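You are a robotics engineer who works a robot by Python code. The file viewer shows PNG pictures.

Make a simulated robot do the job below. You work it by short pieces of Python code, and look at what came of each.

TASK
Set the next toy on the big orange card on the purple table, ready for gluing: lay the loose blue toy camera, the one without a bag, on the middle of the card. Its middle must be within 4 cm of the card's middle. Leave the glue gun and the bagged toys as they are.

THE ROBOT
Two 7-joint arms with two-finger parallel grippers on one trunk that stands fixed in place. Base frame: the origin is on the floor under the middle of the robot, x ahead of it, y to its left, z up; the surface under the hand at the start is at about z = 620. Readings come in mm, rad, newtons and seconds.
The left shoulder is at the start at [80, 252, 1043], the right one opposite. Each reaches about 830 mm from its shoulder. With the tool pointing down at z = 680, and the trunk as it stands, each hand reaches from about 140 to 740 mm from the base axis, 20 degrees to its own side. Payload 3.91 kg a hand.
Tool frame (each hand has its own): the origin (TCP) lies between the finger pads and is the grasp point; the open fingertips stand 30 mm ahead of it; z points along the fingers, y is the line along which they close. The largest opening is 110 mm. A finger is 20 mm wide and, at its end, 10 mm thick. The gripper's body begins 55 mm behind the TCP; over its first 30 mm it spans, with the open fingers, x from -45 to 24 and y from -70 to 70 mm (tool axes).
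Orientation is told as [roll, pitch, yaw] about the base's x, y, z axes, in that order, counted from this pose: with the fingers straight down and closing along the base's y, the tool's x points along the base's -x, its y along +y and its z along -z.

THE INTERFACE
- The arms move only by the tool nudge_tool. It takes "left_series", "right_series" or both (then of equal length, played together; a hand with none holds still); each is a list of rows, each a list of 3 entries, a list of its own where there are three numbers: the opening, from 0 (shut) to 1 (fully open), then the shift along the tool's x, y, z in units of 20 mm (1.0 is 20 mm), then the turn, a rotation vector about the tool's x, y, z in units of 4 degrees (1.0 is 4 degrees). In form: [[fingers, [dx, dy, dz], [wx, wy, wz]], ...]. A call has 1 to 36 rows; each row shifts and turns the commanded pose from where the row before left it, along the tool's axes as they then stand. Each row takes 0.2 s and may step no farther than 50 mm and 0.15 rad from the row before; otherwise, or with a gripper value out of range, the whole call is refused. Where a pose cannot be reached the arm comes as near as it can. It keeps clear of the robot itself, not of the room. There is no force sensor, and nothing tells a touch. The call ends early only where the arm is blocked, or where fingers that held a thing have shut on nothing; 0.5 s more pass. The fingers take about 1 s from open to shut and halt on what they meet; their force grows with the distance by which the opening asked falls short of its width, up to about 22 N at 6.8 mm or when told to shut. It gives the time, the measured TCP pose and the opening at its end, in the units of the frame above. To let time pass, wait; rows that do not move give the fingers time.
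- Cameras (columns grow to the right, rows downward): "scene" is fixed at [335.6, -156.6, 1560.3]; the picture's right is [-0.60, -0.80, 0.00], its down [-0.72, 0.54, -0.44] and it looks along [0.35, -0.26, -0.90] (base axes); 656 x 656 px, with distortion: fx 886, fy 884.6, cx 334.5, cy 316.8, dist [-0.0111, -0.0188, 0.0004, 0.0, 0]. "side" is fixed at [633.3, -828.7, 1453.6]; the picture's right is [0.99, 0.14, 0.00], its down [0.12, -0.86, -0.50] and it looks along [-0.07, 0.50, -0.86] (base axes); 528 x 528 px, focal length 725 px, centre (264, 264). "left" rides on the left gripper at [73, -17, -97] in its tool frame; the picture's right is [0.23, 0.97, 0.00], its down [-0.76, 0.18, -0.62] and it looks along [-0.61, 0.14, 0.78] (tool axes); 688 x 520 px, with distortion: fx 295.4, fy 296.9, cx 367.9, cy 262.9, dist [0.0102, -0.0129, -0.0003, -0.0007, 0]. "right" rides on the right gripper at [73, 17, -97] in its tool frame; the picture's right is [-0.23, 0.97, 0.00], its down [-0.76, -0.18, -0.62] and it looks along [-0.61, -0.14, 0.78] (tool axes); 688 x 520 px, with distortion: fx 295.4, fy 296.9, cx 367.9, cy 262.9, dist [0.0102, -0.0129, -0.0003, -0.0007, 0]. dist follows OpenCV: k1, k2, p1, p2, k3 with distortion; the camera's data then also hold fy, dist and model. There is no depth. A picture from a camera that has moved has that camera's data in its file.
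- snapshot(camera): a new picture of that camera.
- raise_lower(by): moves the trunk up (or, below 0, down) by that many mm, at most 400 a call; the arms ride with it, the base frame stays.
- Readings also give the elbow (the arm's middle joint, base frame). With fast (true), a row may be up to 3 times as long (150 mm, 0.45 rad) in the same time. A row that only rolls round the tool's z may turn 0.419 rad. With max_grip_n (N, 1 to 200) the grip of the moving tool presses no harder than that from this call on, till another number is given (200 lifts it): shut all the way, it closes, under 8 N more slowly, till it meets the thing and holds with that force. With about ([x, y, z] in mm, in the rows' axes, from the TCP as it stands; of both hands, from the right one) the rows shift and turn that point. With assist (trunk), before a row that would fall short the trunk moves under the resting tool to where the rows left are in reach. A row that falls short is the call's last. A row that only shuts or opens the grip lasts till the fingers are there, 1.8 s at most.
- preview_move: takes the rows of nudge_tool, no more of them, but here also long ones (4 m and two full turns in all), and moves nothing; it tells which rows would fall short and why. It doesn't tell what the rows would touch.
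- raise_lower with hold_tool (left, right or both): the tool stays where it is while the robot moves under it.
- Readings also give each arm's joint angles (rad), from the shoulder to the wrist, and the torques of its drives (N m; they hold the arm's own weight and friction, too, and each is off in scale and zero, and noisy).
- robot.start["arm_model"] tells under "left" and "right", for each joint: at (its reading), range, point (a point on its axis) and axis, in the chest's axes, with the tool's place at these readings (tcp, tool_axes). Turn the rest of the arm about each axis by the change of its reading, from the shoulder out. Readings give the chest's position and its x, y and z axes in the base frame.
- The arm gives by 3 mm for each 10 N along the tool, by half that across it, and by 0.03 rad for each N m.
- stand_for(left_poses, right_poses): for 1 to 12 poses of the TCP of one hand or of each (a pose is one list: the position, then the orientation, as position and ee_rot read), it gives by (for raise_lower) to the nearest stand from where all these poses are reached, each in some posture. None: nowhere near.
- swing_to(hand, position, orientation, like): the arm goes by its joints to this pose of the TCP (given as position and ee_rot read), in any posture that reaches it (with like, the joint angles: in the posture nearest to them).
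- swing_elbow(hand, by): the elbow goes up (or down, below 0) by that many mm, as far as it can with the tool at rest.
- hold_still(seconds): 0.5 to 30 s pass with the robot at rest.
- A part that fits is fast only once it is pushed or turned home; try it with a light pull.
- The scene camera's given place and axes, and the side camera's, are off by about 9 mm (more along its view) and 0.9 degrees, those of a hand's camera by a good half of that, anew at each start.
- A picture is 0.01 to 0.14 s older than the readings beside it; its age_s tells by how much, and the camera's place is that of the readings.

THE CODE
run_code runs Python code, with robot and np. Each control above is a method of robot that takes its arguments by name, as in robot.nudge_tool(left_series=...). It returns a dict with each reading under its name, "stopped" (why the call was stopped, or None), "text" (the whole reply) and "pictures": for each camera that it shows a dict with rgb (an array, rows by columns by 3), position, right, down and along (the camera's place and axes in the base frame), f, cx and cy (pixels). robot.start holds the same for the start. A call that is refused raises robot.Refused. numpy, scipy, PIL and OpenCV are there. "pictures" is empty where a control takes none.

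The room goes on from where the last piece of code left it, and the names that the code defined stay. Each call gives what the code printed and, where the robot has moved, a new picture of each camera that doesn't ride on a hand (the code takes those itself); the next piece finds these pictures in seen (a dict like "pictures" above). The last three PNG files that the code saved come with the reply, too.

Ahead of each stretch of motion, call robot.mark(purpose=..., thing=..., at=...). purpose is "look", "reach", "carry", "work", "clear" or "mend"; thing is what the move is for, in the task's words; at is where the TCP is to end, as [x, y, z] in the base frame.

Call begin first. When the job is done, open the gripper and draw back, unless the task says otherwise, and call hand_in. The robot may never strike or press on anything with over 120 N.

Request:
begin()

```text
The code runs in /workdir/runs/start0.
clock: 0.0
left_position: [496.6, -42.6, 883.2]
left_ee_rot: [0.001, -0.003, 0.0]
left_finger_gap: 110.0
left_joint angles: [2.684, -0.047, -2.164, 1.489, 2.231, -1.094, 1.206]
left_joint torques: [18.91, 3.61, 5.99, -4.01, 0.09, 0.11, -0.13]
left_elbow: [371.3, 210.4, 1197.7]
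right_position: [396.9, -447.5, 909.4]
right_ee_rot: [-0.001, 0.002, 0.001]
right_finger_gap: 110.2
right_joint angles: [1.47, 1.501, -0.679, 2.079, -1.508, 1.775, -2.578]
right_joint torques: [7.96, 7.4, 6.51, 0.04, 0.08, -0.01, -0.05]
right_elbow: [123.7, -583.2, 1037.5]
trunk travel left (down, up): [-305.0, 209.0]
chest position: [62.7, -0.9, 1055.2]
chest axes: [[0.8353, 0.0002, -0.5498], [-0.0002, 1.0, 0.0], [0.5498, 0.0001, 0.8353]]
at 0 s; pictures: scene, side
```

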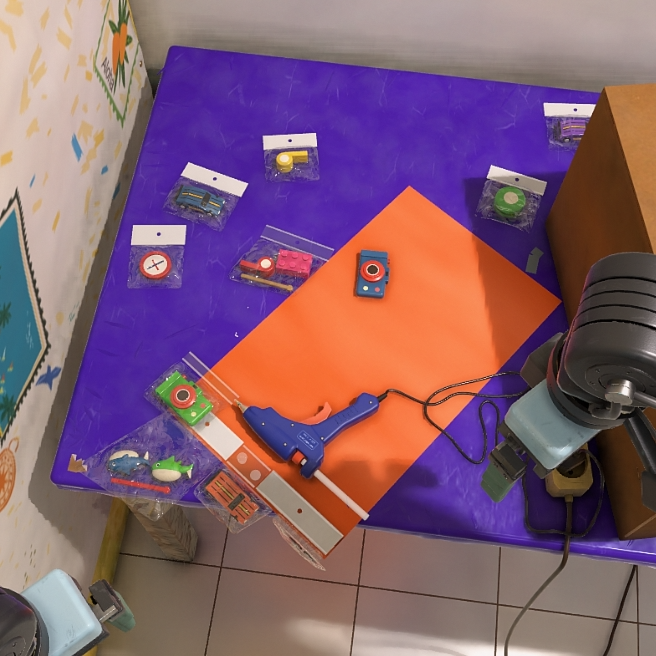

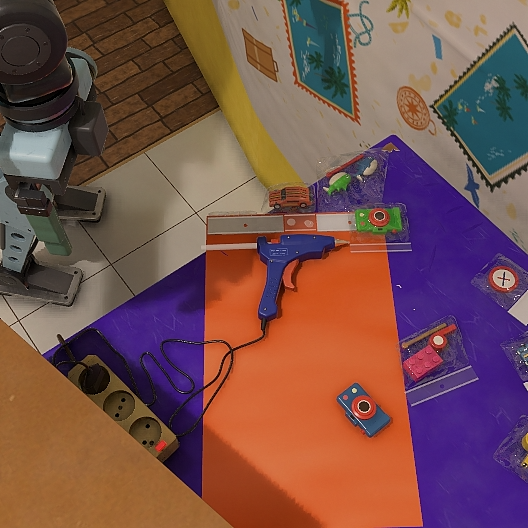

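```python
import cv2
from PIL import Image
st=robot.start
print(st.keys())
for k,v in st['pictures'].items():
    print(k,{a:(b if a!='rgb' else b.shape) for a,b in v.items()})
print(st['arm_model'])
for k in ['scene','side']:
    im=st['pictures'][k]['rgb']
    Image.fromarray(im).resize((im.shape[1]*2,im.shape[0]*2),Image.LANCZOS).save(k+'_big.png')
```

```text
dict_keys(['stopped', 'text', 'clock', 'left_position', 'left_ee_rot', 'left_finger_gap', 'left_joint angles', 'left_joint torques', 'left_elbow', 'right_position', 'right_ee_rot', 'right_finger_gap', 'right_joint angles', 'right_joint torques', 'right_elbow', 'trunk travel left (down, up)', 'chest position', 'chest axes', 'pictures', 'arm_model'])
scene {'position': array([ 335.6, -156.6, 1560.3]), 'right': array([-0.5995, -0.8004,  0.    ]), 'down': array([-0.7198,  0.5391, -0.4373]), 'along': array([ 0.35  , -0.2621, -0.8993]), 'f': 886.0, 'cx': 334.5, 'cy': 316.8, 'fy': 884.6, 'dist': array([-0.0111, -0.0188,  0.0004,  0.    ,  0.    ]), 'model': 'radial', 'age_s': 0.115, 'rgb': (656, 656, 3)}
right {'position': array([ 324.7, -430. , 1005.2]), 'right': array([2.266e-01, 9.740e-01, 4.000e-04]), 'down': array([ 0.7608, -0.1772,  0.6244]), 'along': array([ 0.6083, -0.1413, -0.7811]), 'f': 295.4, 'cx': 367.9, 'cy': 262.9, 'fy': 296.9, 'dist': array([ 0.0102, -0.0129, -0.0003, -0.0007,  0.    ]), 'model': 'radial', 'age_s': 0.032, 'rgb': (520, 688, 3)}
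left {'position': array([423.6, -60.8, 980.3]), 'right': array([-0.2282,  0.9736, -0.    ]), 'down': array([0.7604, 0.1783, 0.6246]), 'along': array([ 0.6081,  0.1426, -0.781 ]), 'f': 295.4, 'cx': 367.9, 'cy': 262.9, 'fy': 296.9, 'dist': array([ 0.0102, -0.0129, -0.0003, -0.0007,  0.    ]), 'model': 'radial', 'age_s': 0.038, 'rgb': (520, 688, 3)}
side {'position': array([ 633.3, -828.7, 1453.6]), 'right': array([0.9908, 0.1357, 0.    ]), 'down': array([ 0.1173, -0.8566, -0.5024]), 'along': array([-0.0682,  0.4978, -0.8646]), 'f': 725.3, 'cx': 264.0, 'cy': 264.0, 'age_s': 0.057, 'rgb': (528, 528, 3)}
{'left': {'at': [2.68484, -0.04782, -2.16368, 1.48929, 2.23105, -1.09362, 1.20602], 'range': [[-1.15192, 2.96706], [-0.40143, 2.56563], [-2.56563, 2.56563], [0.03491, 2.51327], [-2.86234, 2.86234], [-2.00713, 2.00713], [-3.00197, 3.00197]], 'point': [[20.0, 182.0, 0.0], [20.0, 252.0, 0.0], [64.0, 247.2, 89.5], [181.1, 211.2, 289.9], [244.0, 130.3, 296.9], [352.3, -43.0, 253.5], [382.6, -43.0, 207.6]], 'axis': [[0.0, -1.0, 0.0], [-0.8975, 0.0, 0.441], [-0.4405, 0.0478, -0.8965], [0.7561, 0.5581, -0.3418], [-0.5183, 0.8296, 0.208], [-0.7794, -0.358, -0.5142], [-0.5509, 0.0003, 0.8346]], 'slides': [False, False, False, False, False, False, False], 'tcp': [457.0, -43.1, 94.9], 'tool_axes': [[-0.8346, -0.0013, -0.5509], [-0.0009, 1.0, -0.001], [0.5509, -0.0003, -0.8346]]}, 'right': {'at': [1.46939, 1.50081, -0.67946, 2.07851, -1.50744, 1.77483, -2.57785], 'range': [[-1.15192, 2.96706], [-0.40143, 2.56563], [-2.56563, 2.56563], [0.03491, 2.51327], [-2.86234, 2.86234], [-2.00713, 2.00713], [-3.00197, 3.00197]], 'point': [[20.0, -182.0, 0.0], [20.0, -252.0, 0.0], [27.0, -351.6, -0.7], [64.2, -582.7, 19.0], [133.3, -556.7, 90.5], [254.5, -447.4, 220.9], [284.7, -447.4, 175.0]], 'axis':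 [[0.0, -1.0, 0.0], [-0.1013, 0.0, -0.9949], [0.0696, -0.9975, -0.0071], [-0.7084, -0.0544, 0.7037], [0.5799, 0.5235, 0.6243], [-0.4464, 0.8452, -0.294], [0.5498, -0.0002, -0.8353]], 'slides': [False, False, False, False, False, False, False], 'tcp': [358.9, -447.4, 62.2], 'tool_axes': [[-0.8353, -0.0002, -0.5498], [-0.0001, 1.0, -0.0002], [0.5498, -0.0002, -0.8353]]}}
at 0 s; pictures: scene_big.png, side_big.png
```

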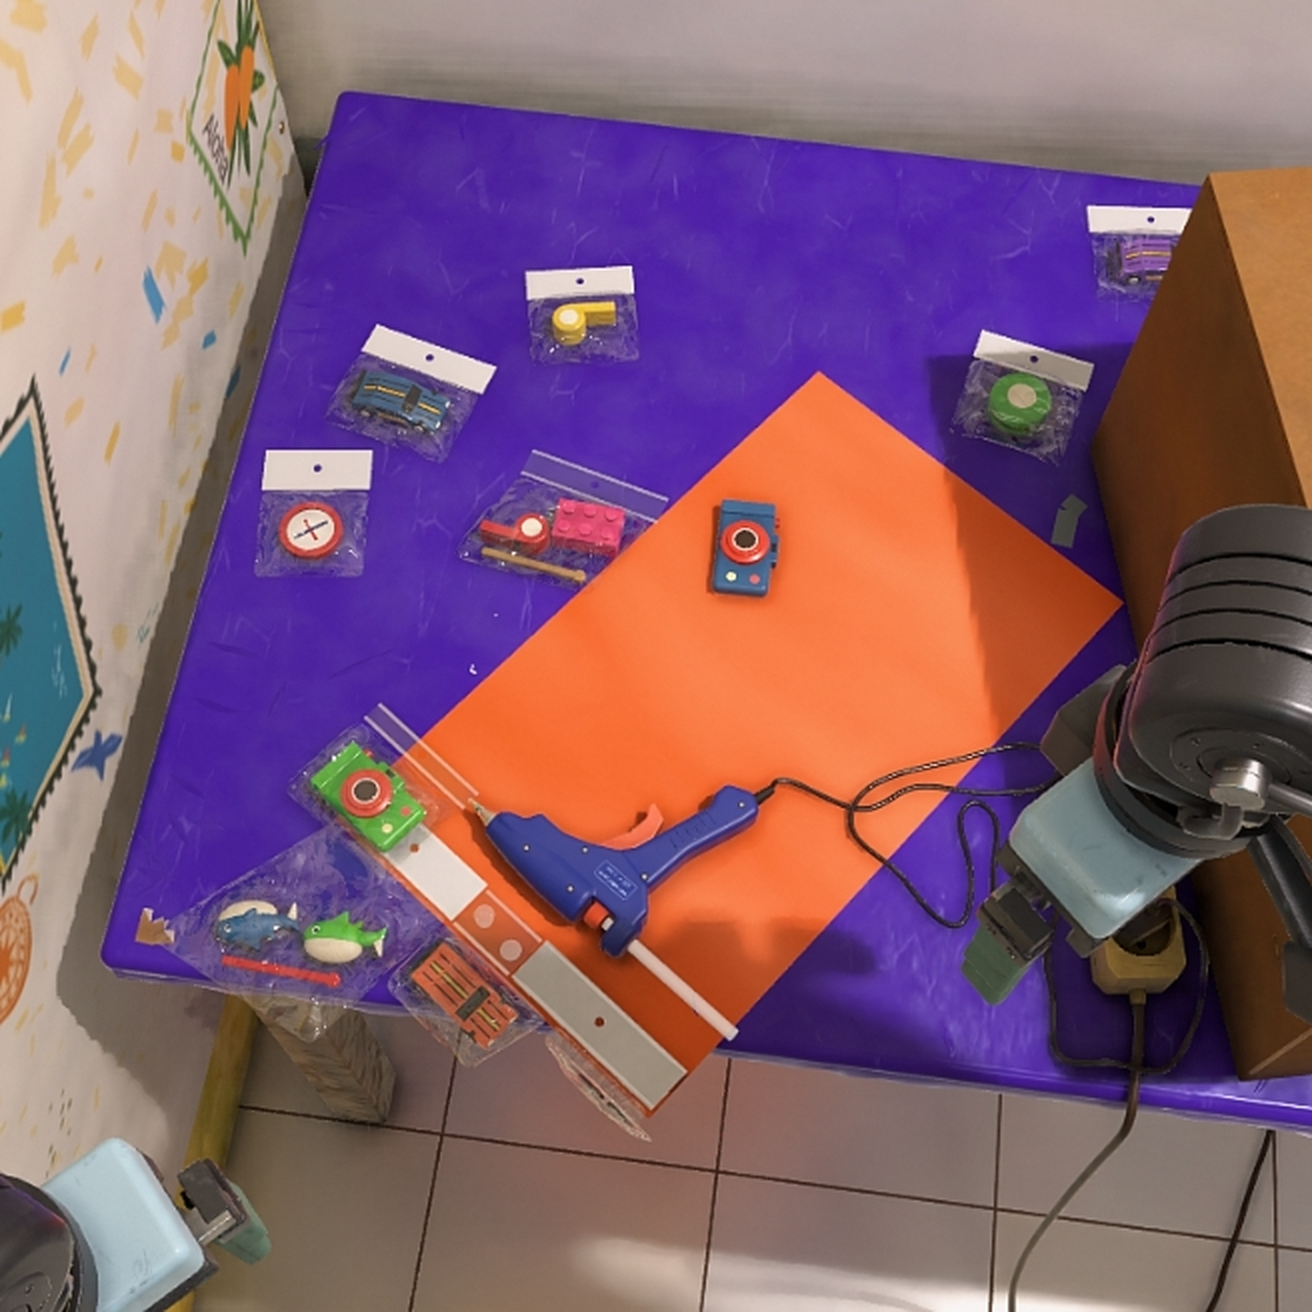

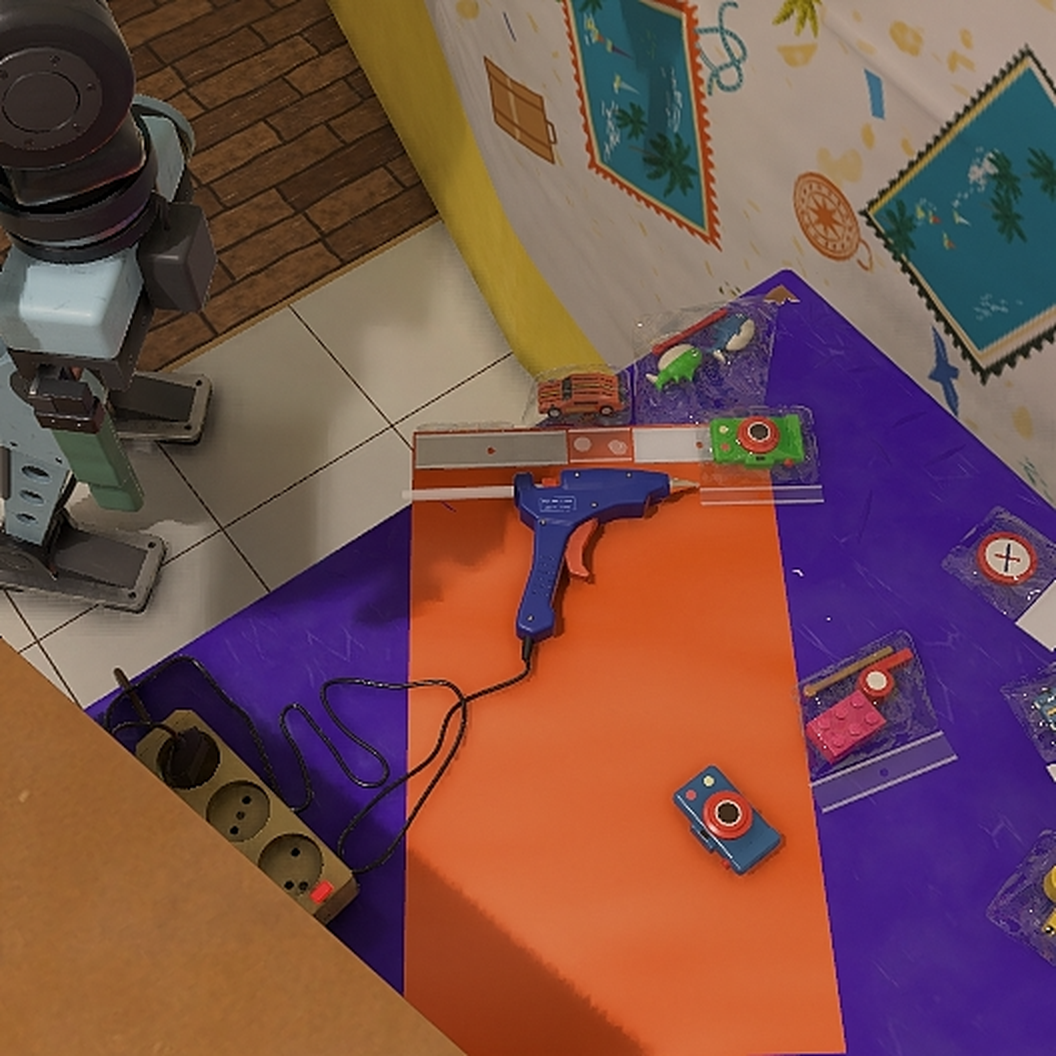

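```python
P=st['pictures']
def ray(c,u,v):
    K=np.array([[c['f'],0,c['cx']],[0,c.get('fy',c['f']),c['cy']],[0,0,1.]])
    d=np.array(c.get('dist',np.zeros(5)),float)
    x,y=cv2.undistortPoints(np.array([[[u,v]]],float),K,d)[0,0]
    r=np.array(c['right'])*x+np.array(c['down'])*y+np.array(c['along'])
    return np.array(c['position'],float),r/np.linalg.norm(r)
def onz(c,u,v,z):
    o,r=ray(c,u,v); return o+r*(z-o[2])/r[2]
def proj(c,p):
    K=np.array([[c['f'],0,c['cx']],[0,c.get('fy',c['f']),c['cy']],[0,0,1.]])
    d=np.array(c.get('dist',np.zeros(5)),float)
    R=np.array([c['right'],c['down'],c['along']],float)
    q=(np.atleast_2d(p)-c['position'])@R.T
    return cv2.projectPoints(q,np.zeros(3),np.zeros(3),K,d)[0][:,0]
def tri(obs):
    A=np.zeros((3,3));b=np.zeros(3);rs=[]
    for c,u,v in obs:
        o,r=ray(c,u,v);M=np.eye(3)-np.outer(r,r);A+=M;b+=M@o;rs.append((o,M))
    p=np.linalg.solve(A,b)
    return p.round(1),[round(float(np.linalg.norm(M@(p-o))),1) for o,M in rs]
S,D=P['scene'],P['side']
for n,a,b in [('lens',(745,539),(729,814)),('greenlens',(366,790),(758,432)),('compass',(311,529),(1007,557)),('cardcorner near',(652,1113),(414,432)),('hole',(599,1021),(490,450)),('hole2',(414,847),(699,445)),('far corner',(819,372),(846,1053)),('speck',(472,669),(798,572)),('table corner',(105,962),(786,270))]:
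    print(n,tri([(S,a[0]/2-.25,a[1]/2-.25),(D,b[0]/2-.25,b[1]/2-.25)]))
for k in ['left','right']:
    im=P[k]['rgb']
    Image.fromarray(im).resize((im.shape[1]*2,im.shape[0]*2),Image.LANCZOS).save(k+'_big.png')
```

```text
lens (array([ 723.7, -516. ,  600.7]), [10.0, 10.0])
greenlens (array([ 722.7, -237.9,  608.2]), [8.0, 8.0])
compass (array([ 898.2, -305.3,  590.5]), [7.6, 7.6])
cardcorner near (array([ 481. , -262.5,  594.4]), [8.0, 8.0])
hole (array([ 537.6, -269.1,  593.6]), [8.9, 8.9])
hole2 (array([ 683.6, -242.7,  590.9]), [8.3, 8.3])
far corner (array([ 803.2, -641.7,  577.6]), [10.6, 10.6])
speck (array([ 759. , -333.4,  585.8]), [8.6, 8.6])
table corner (array([736.4, -65.7, 581.5]), [6.1, 6.1])
at 0 s; pictures: left_big.png, right_big.png
```

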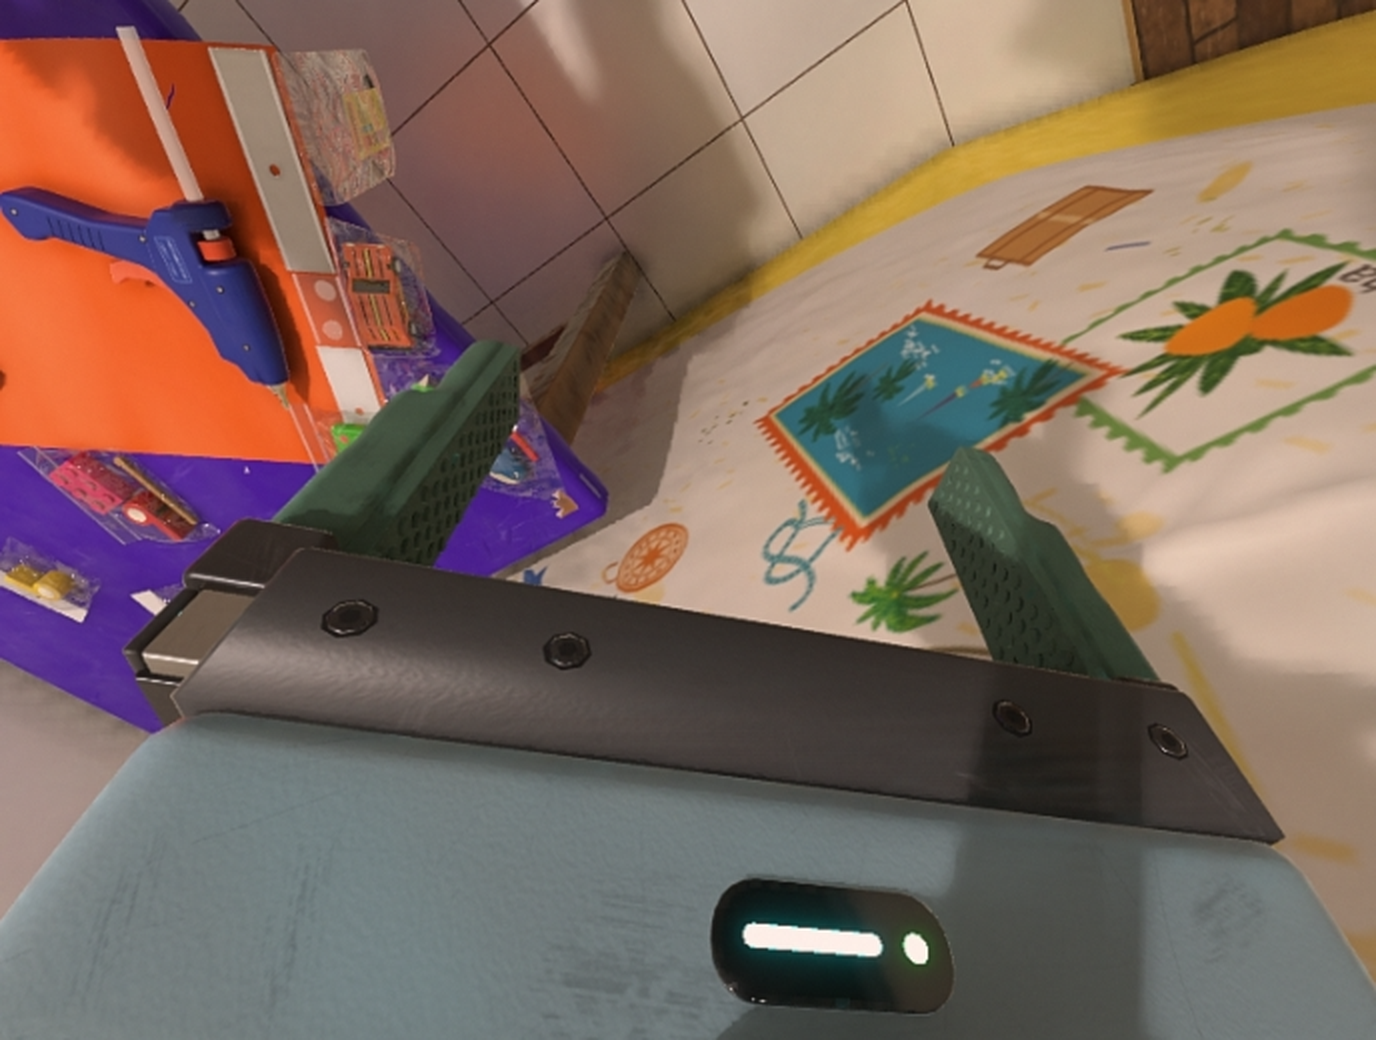

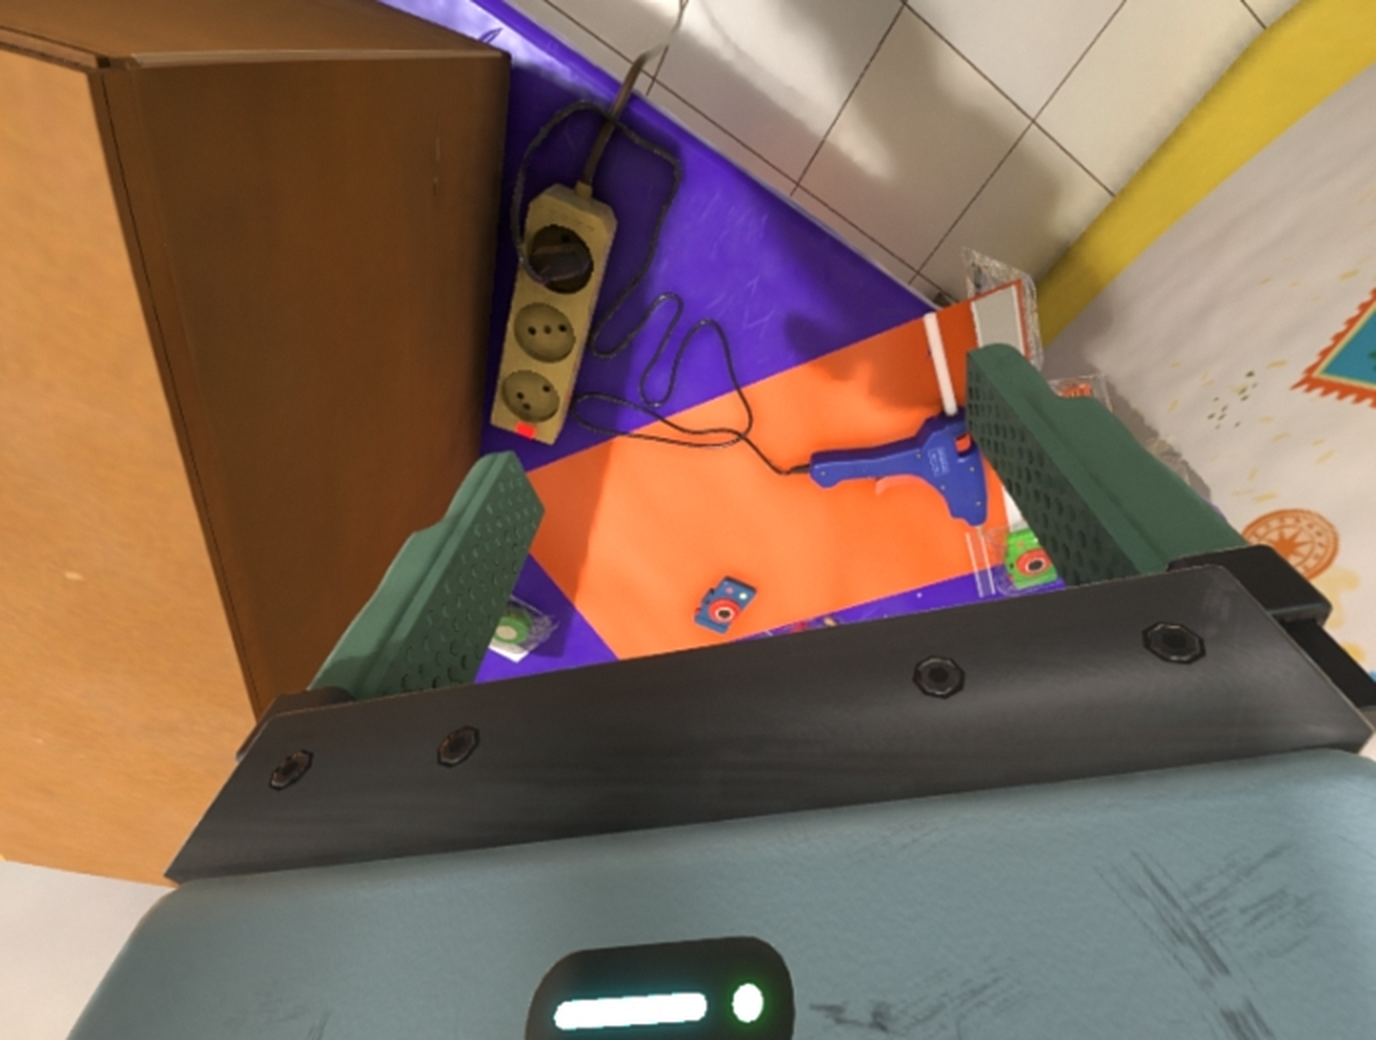

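```python
from PIL import ImageDraw
def crop(c,box,s,name,pts=None,step=10):
    im=Image.fromarray(c['rgb']).crop(box).resize(((box[2]-box[0])*s,(box[3]-box[1])*s),Image.BICUBIC)
    d=ImageDraw.Draw(im)
    for u in range((box[0]//step+1)*step,box[2],step):
        x=(u-box[0]+.5)*s; d.line([x,0,x,8],fill='white'); d.text((x+2,8),str(u),fill='white')
    for v in range((box[1]//step+1)*step,box[3],step):
        y=(v-box[1]+.5)*s; d.line([0,y,8,y],fill='white'); d.text((10,y-4),str(v),fill='white')
    if pts is not None:
        for u,v in pts:
            x=(u-box[0]+.5)*s;y=(v-box[1]+.5)*s
            d.line([x-6,y,x+6,y],fill=(0,255,0)); d.line([x,y-6,x,y+6],fill=(0,255,0))
    if name: im.save(name)
    return im
L,Rr=P['left'],P['right']
a=crop(S,(335,235,415,315),8,None); b=crop(D,(325,370,405,450),8,None); c=crop(Rr,(335,275,390,330),12,None)
W=Image.new('RGB',(640*2+660,660));W.paste(a,(0,0));W.paste(b,(640,0));W.paste(c,(1280,0));W.save('toy.png')
crop(S,(135,340,405,580),5,'s1.png',step=20)
crop(D,(190,140,430,340),5,'d1.png',step=20)
```

```text
at 0 s; pictures: toy.png, s1.png, d1.png
```

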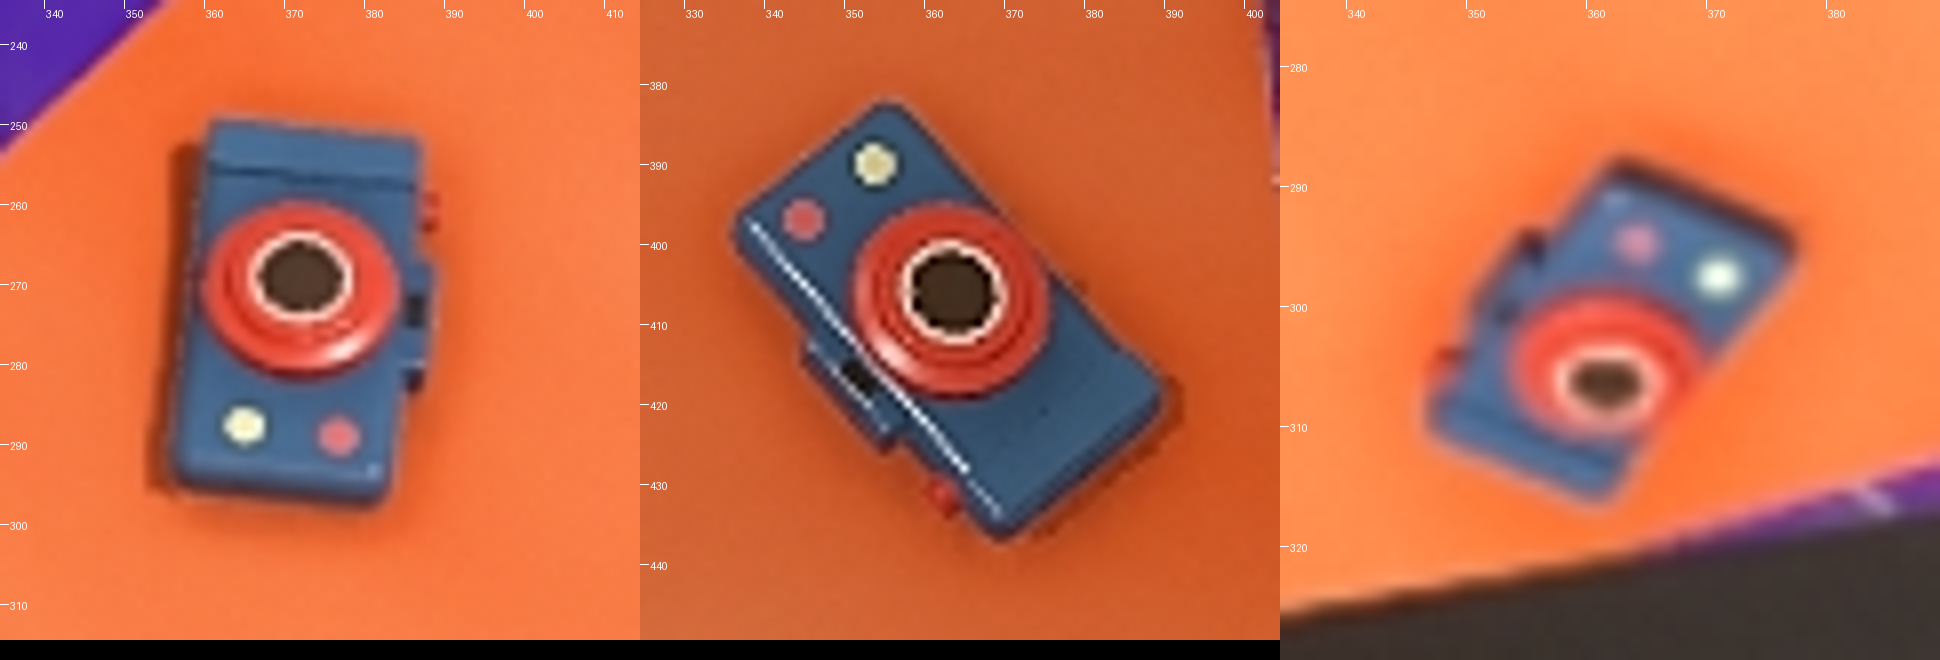

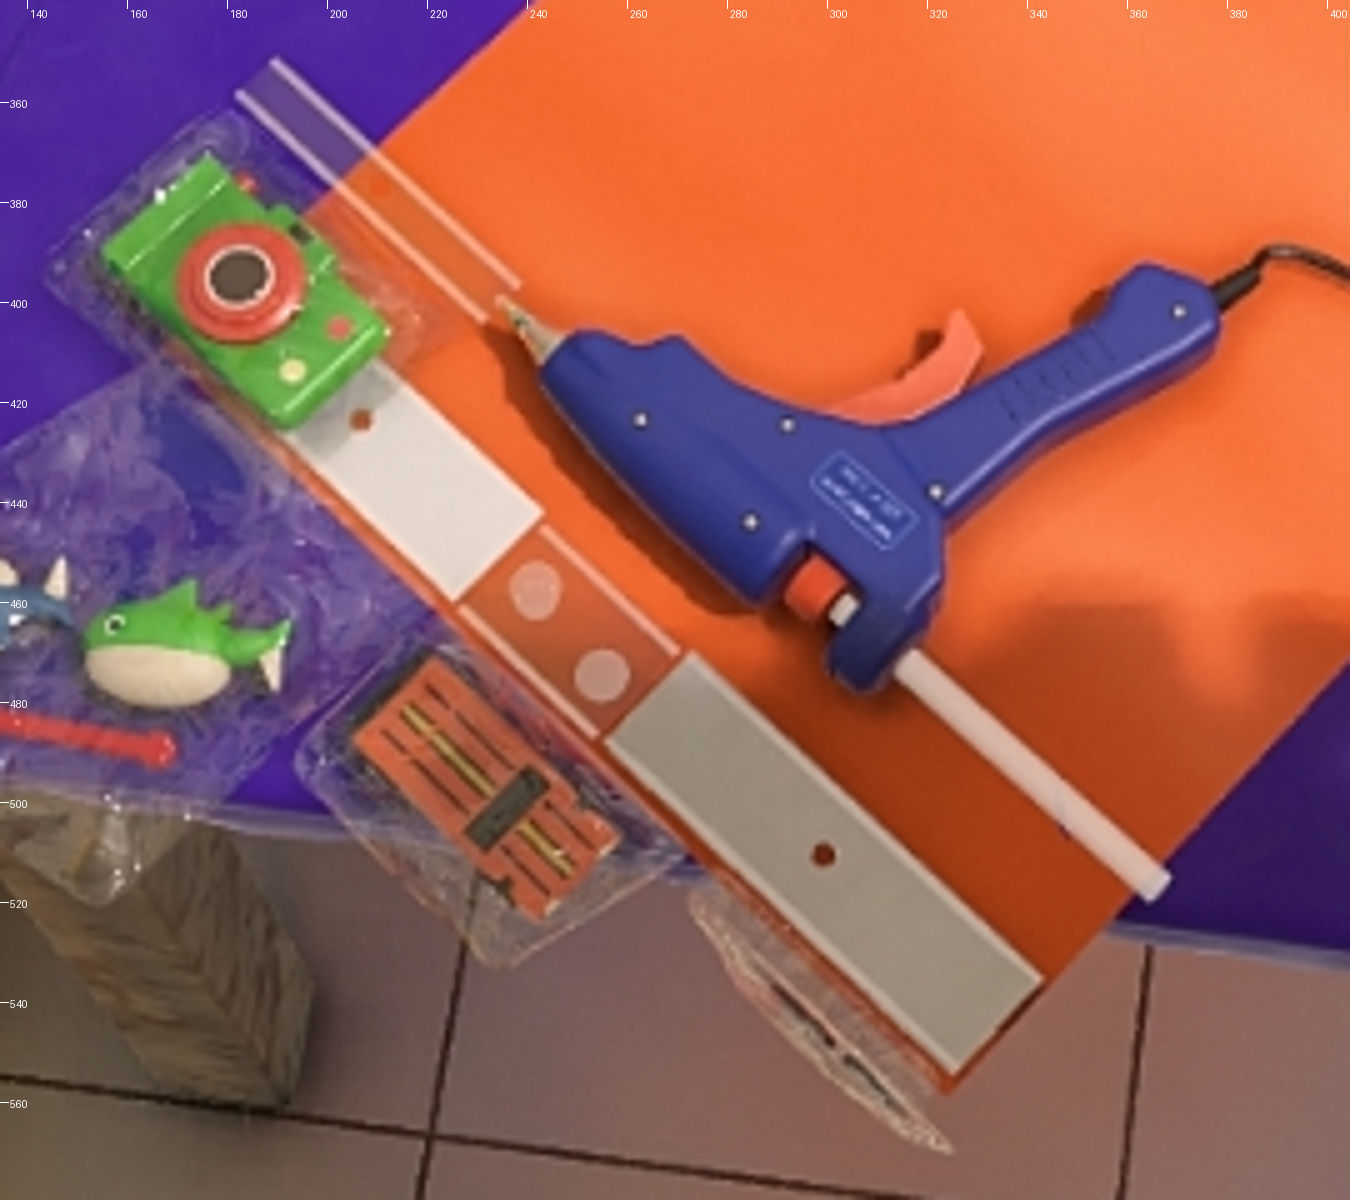

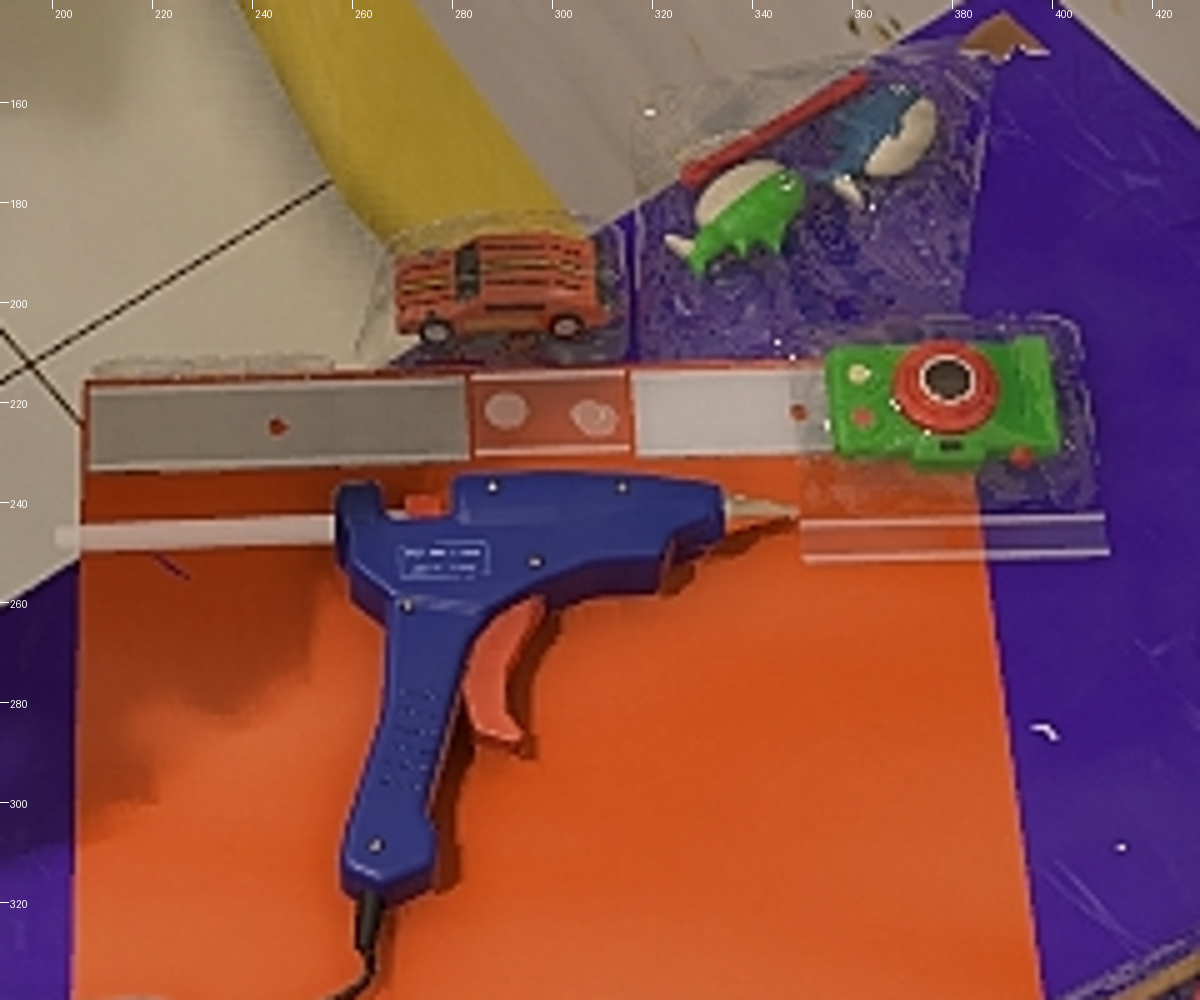

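```python
crop(L,(0,0,320,290),4,'l1.png',step=20)
crop(Rr,(230,120,560,340),4,'r1.png',step=20)
crop(S,(390,160,620,400),5,'s2.png',step=20)
```

```text
at 0 s; pictures: l1.png, r1.png, s2.png
```

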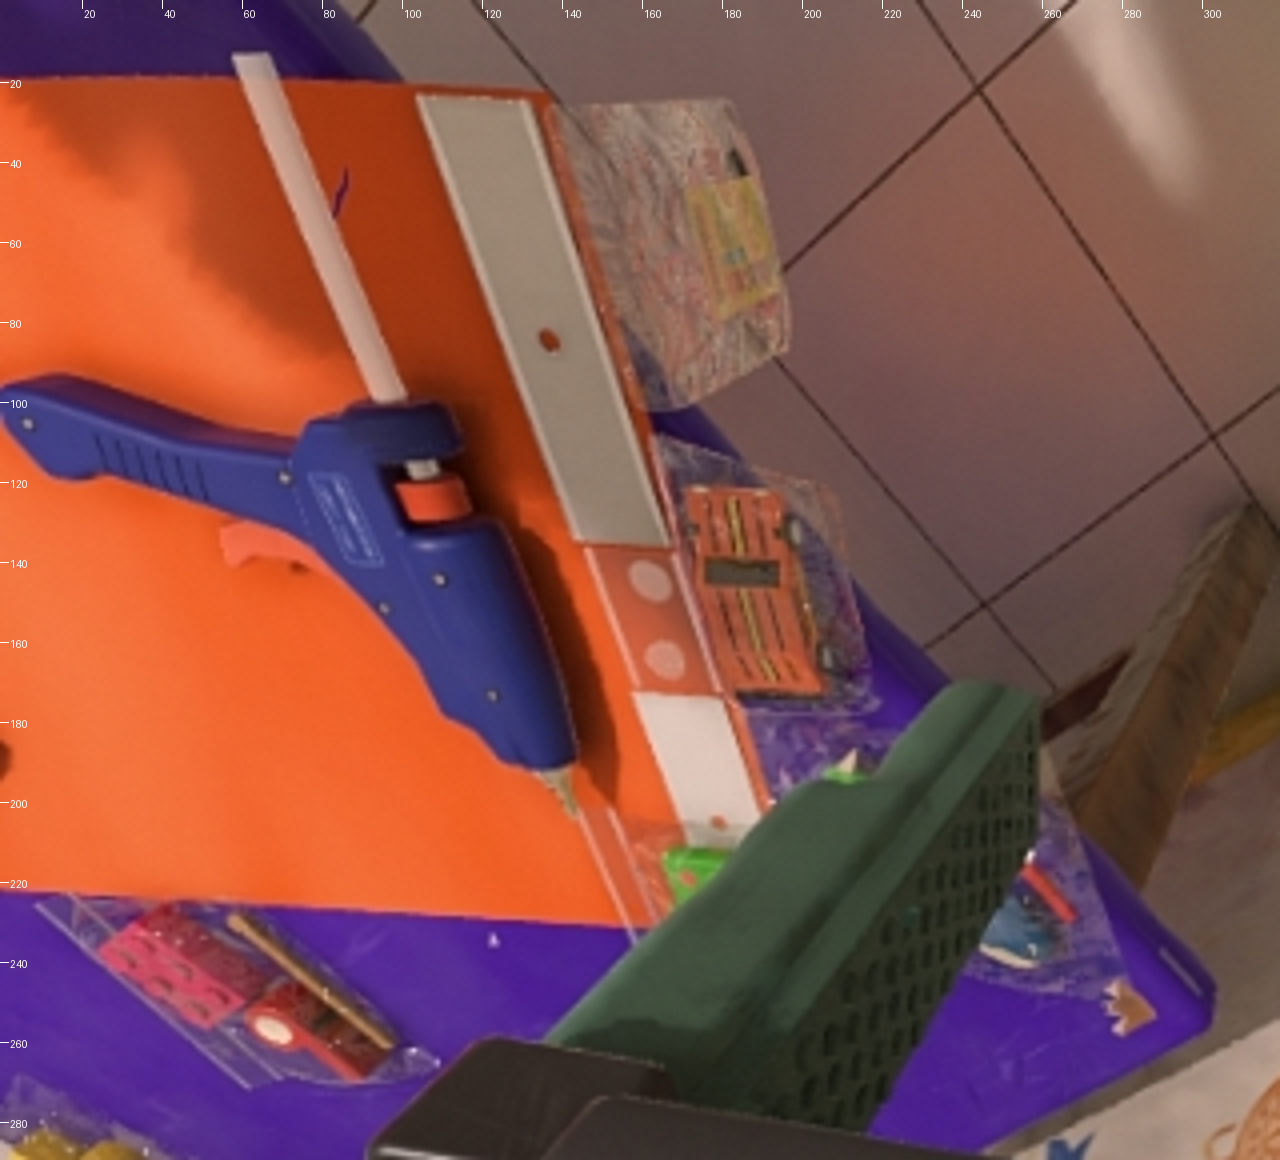

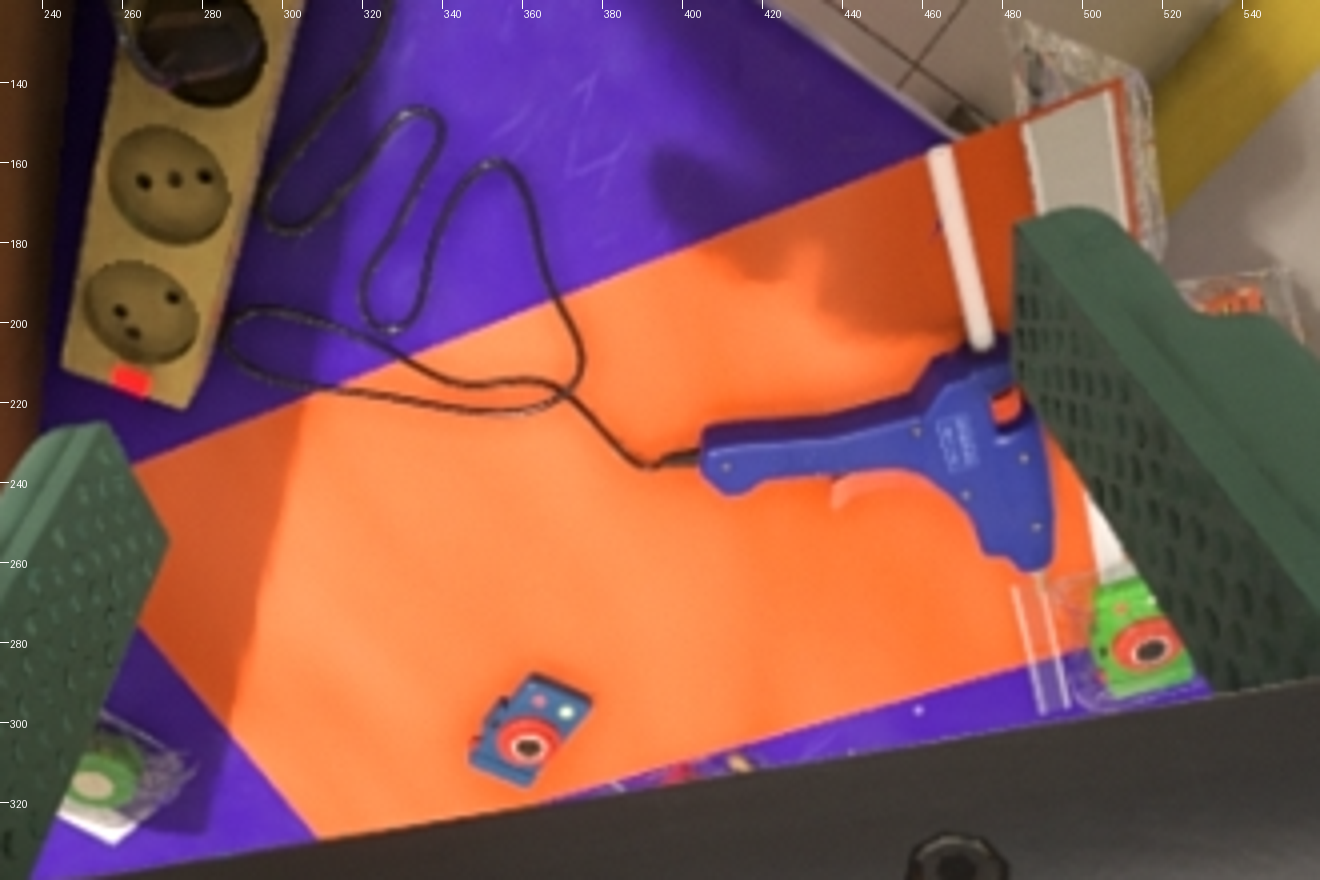

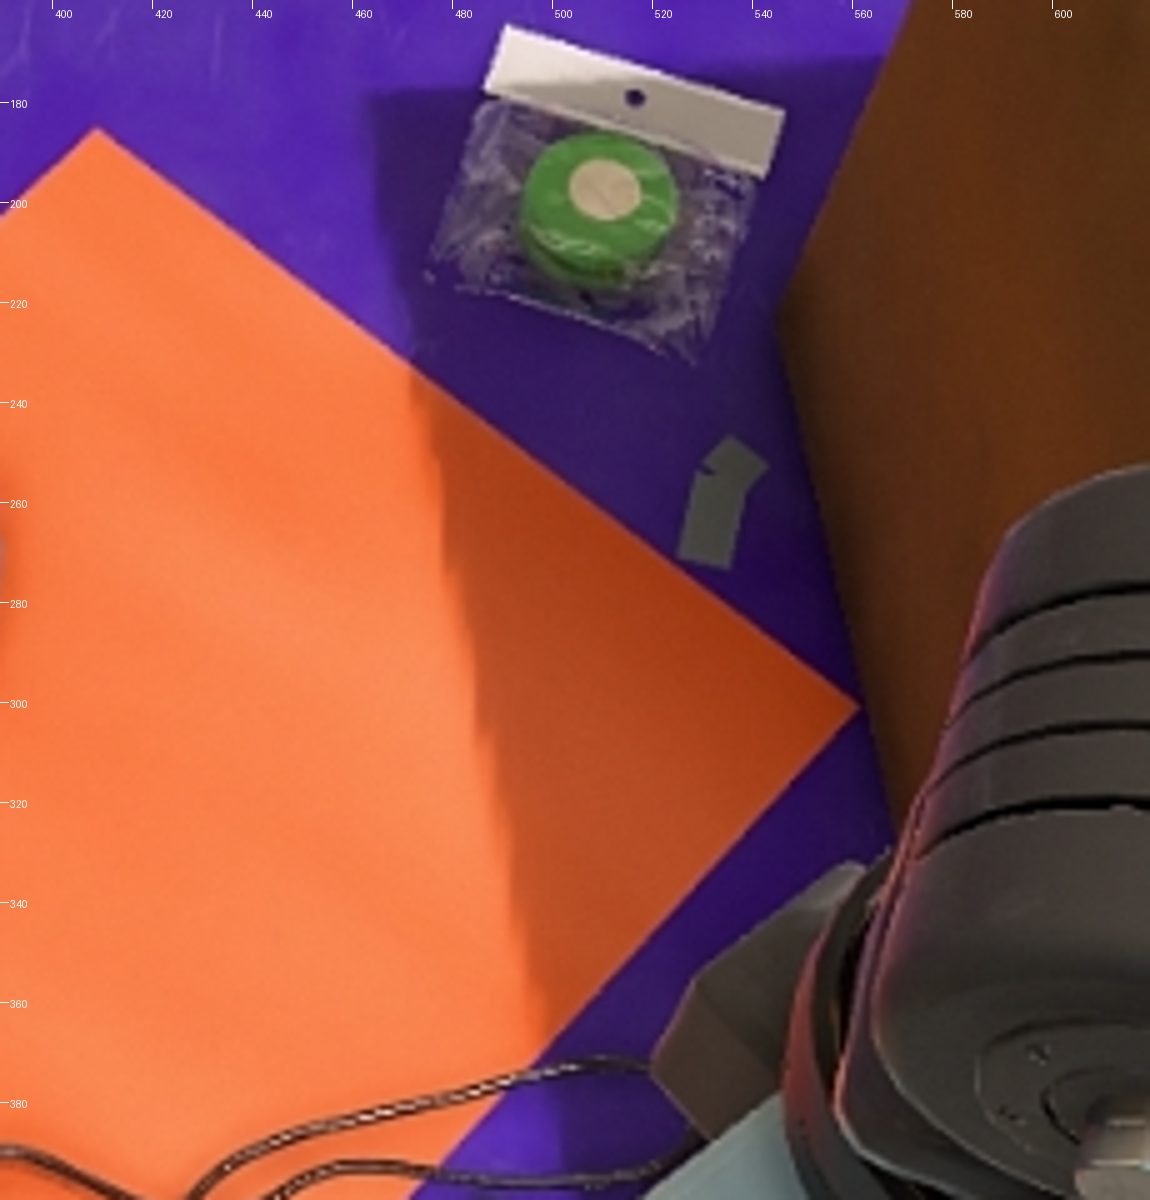

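```python
from scipy.optimize import least_squares
from scipy.spatial.transform import Rotation as Rot
def cvv(cam,b,s,off=0): return lambda x,y:(cam,b[0]+(x-off)/s-.5,b[1]+y/s-.5)
s1=cvv('S',(135,340),5);d1=cvv('D',(190,140),5);l1=cvv('L',(0,0),4);r1=cvv('R',(230,120),4);s2=cvv('S',(390,160),5)
ts=cvv('S',(335,235),8);td=cvv('D',(325,370),8,640);tr=cvv('R',(335,275),12,1280)
sb=cvv('S',(0,0),2);db=cvv('D',(0,0),2);lb=cvv('L',(0,0),2);rb=cvv('R',(0,0),2)
OBS={
'A':[s1(1179,312),d1(375,845),l1(28,424),r1(726,467)],
'B':[s1(936,491),d1(407,605),l1(285,478),r1(917,432)],
'C':[s1(787,425),d1(535,561),l1(384,608),r1(966,495)],
'D':[s1(751,522),d1(492,487),l1(440,579),r1(1024,458)],
'E':[s1(641,419),d1(622,487),l1(492,695),r1(1036,527)],
'hole1':[s1(823,854),d1(277,427),l1(549,340)],
'hole2':[s1(361,420),d1(798,412),l1(718,823)],
'dot1':[s1(602,675),d1(506,410),l1(650,581)],
'dot2':[s1(535,589),d1(594,417),l1(664,659)],
'cnear':[s1(948,1096),d1(84,380),l1(551,91),r1(1121,78)],
'glens':[s1(239,276),d1(947,379),r1(1151,650)],
'speck':[sb(472,669),d1(1045,731),l1(493,940),r1(918,710)],
'lens':[ts(301,276),td(954,291),tr(1607,383)],
'yellow':[ts(244,425),td(874,163),tr(1718,276)],
'pink':[ts(338,436),td(803,219),tr(1637,243)],
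'cfar':[s2(97,127),db(846,1053)],
'switch':[db(321,893),r1(131,380)],
'yoyo':[s2(605,188),r1(92,786)],
'compass':[sb(311,529),db(1007,557)],
'whistle':[sb(532,527),db(877,682),l1(270,1027)],
'cross':[sb(852,807),db(465,699),r1(568,393)],
}
CAM={'S':S,'D':D,'L':L,'R':Rr}
GROUP={'S':0,'D':1,'L':2,'R':3}
flat=['hole1','hole2','dot1','dot2','cnear','speck','cfar']
def adj(c,x):
    R=np.array([c['right'],c['down'],c['along']],float).T
    R2=R@Rot.from_rotvec(x[3:]).as_matrix()
    o=dict(c);o['position']=np.array(c['position'])+R@x[:3];o['right'],o['down'],o['along']=R2.T
    return o
def bundle():
    names=list(OBS)
    p0=[tri([(CAM[k],u,v) for k,u,v in OBS[n]])[0] for n in names]
    x0=np.r_[np.zeros(24),610,np.ravel(p0)]
    sig=np.r_[[5,5,8,.009,.009,.009]*2,[3,3,4,.005,.005,.005]*2]
    def res(x):
        cs={k:adj(CAM[k],x[6*GROUP[k]:6*GROUP[k]+6]) for k in CAM}
        pts=x[25:].reshape(-1,3);r=[x[:24]/sig]
        for n,p in zip(names,pts):
            for k,u,v in OBS[n]: r.append((proj(cs[k],p)[0]-[u,v])/.4)
            if n in flat: r.append([(p[2]-x[24])/1.0])
            if n.startswith('floor'): r.append([p[2]/2.0])
        return np.concatenate(r)
    s=least_squares(res,x0,x_scale=np.r_[sig,np.ones(len(x0)-24)],loss='soft_l1',f_scale=2)
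    x=s.x;sd=np.sqrt(np.diag(np.linalg.inv(s.jac.T@s.jac)))
    print('cost',s.cost,'n',len(s.fun),'table',x[24],sd[24]);print((x[:24]/sig).reshape(4,6).round(2))
    cs={k:adj(CAM[k],x[6*GROUP[k]:6*GROUP[k]+6]) for k in CAM}
    pts=dict(zip(names,x[25:].reshape(-1,3)))
    for n,e in zip(names,sd[25:].reshape(-1,3)):
        print(n,pts[n].round(1),e.round(1),[round(float(np.linalg.norm(proj(cs[k],pts[n])[0]-[u,v])),1) for k,u,v in OBS[n]])
    return x,cs,pts
np.set_printoptions(suppress=True)
X,CS,PT=bundle()
for o in [s1(430,1136),sb(718,1171),sb(997,1209),sb(441,1136),l1(980,90),l1(1213,437),l1(986,604),rb(1032,120),rb(905,3),db(391,430),db(219,527)]:
    print(o,onz(CS[o[0]],o[1],o[2],0).round())
```

```text
cost 16.24319708804181 n 163 table 614.4862844759456 4.406107481461902
[[ 0.73 -0.19  0.07  0.65  2.89  0.74]
 [ 0.38  0.1   0.34 -0.05 -0.5   0.32]
 [ 0.19  0.38 -0.2  -0.22  1.04 -1.26]
 [ 0.08 -0.34  0.05  0.54 -0.46  0.75]]
A [ 576.2 -422.5  634.4] [2.9 2.5 4.2] [0.1, 0.2, 0.3, 0.3]
B [ 575.1 -353.5  637.3] [2.9 2.4 4.2] [0.1, 0.2, 0.2, 0.1]
C [ 606.6 -336.6  638.3] [3.  2.4 4.2] [0.1, 0.1, 0.1, 0.2]
D [ 592.9 -316.7  640.7] [2.9 2.4 4.2] [0.1, 0.2, 0.1, 0.1]
E [ 626.7 -311.7  639.9] [3.1 2.4 4.2] [0.1, 0.1, 0.0, 0.1]
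hole1 [ 530.6 -289.3  615.2] [2.8 2.4 4.4] [0.2, 0.1, 0.1]
hole2 [ 672.1 -265.9  615.5] [3.4 2.5 4.4] [0.0, 0.2, 0.2]
dot1 [ 592.1 -274.7  614.3] [3.  2.4 4.4] [0.1, 0.1, 0.0]
dot2 [ 616.5 -274.3  614.8] [3.1 2.4 4.4] [0.2, 0.1, 0.2]
cnear [ 474.2 -279.3  612.7] [2.6 2.3 4.4] [0.2, 0.3, 0.5, 0.1]
glens [ 710.4 -261.3  633. ] [3.5 2.5 4.4] [0.1, 0.1, 0.3]
speck [ 744.  -355.4  613.8] [3.7 2.6 4.4] [0.2, 0.3, 0.1, 0.4]
lens [ 708.2 -531.9  631.6] [3.5 3.1 4.3] [0.0, 0.0, 0.0]
yellow [ 695.7 -511.4  625.7] [3.5 3.  4.3] [0.1, 0.1, 0.1]
pink [ 685.8 -521.6  625.7] [3.4 3.  4.3] [0.1, 0.1, 0.2]
cfar [ 783.  -654.5  614.7] [4.1 3.8 4.5] [0.1, 0.1]
switch [ 484.5 -614.9  648.9] [2.8 3.3 4. ] [0.1, 0.1]
yoyo [ 682.4 -734.4  634.9] [3.9 4.4 4.9] [0.1, 0.1]
compass [ 877.5 -330.3  620.8] [4.5 2.9 4.6] [0.1, 0.1]
whistle [ 793.1 -435.5  629.8] [4.  2.9 4.4] [0.2, 0.2, 0.4]
cross [ 541.6 -475.6  617.8] [2.9 2.7 4.3] [0.5, 0.6, 0.3]
('S', 220.5, 566.7) [ 663. -207.    0.]
('S', 358.5, 585.0) [ 494. -376.    0.]
('S', 498.0, 604.0) [ 324. -545.    0.]
('S', 220.0, 567.5) [ 662. -206.    0.]
('L', 244.5, 22.0) [ 494. -370.    0.]
('L', 302.75, 108.75) [ 661. -203.    0.]
('L', 246.0, 150.5) [ 828. -371.    0.]
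('R', 515.5, 59.5) [490. -41.   0.]
('R', 452.0, 1.0) [ 324. -207.    0.]
('D', 195.0, 214.5) [330. 121.   0.]
('D', 109.0, 263.0) [157. -39.   0.]
at 0 s; pictures: none, as the robot has not moved
```

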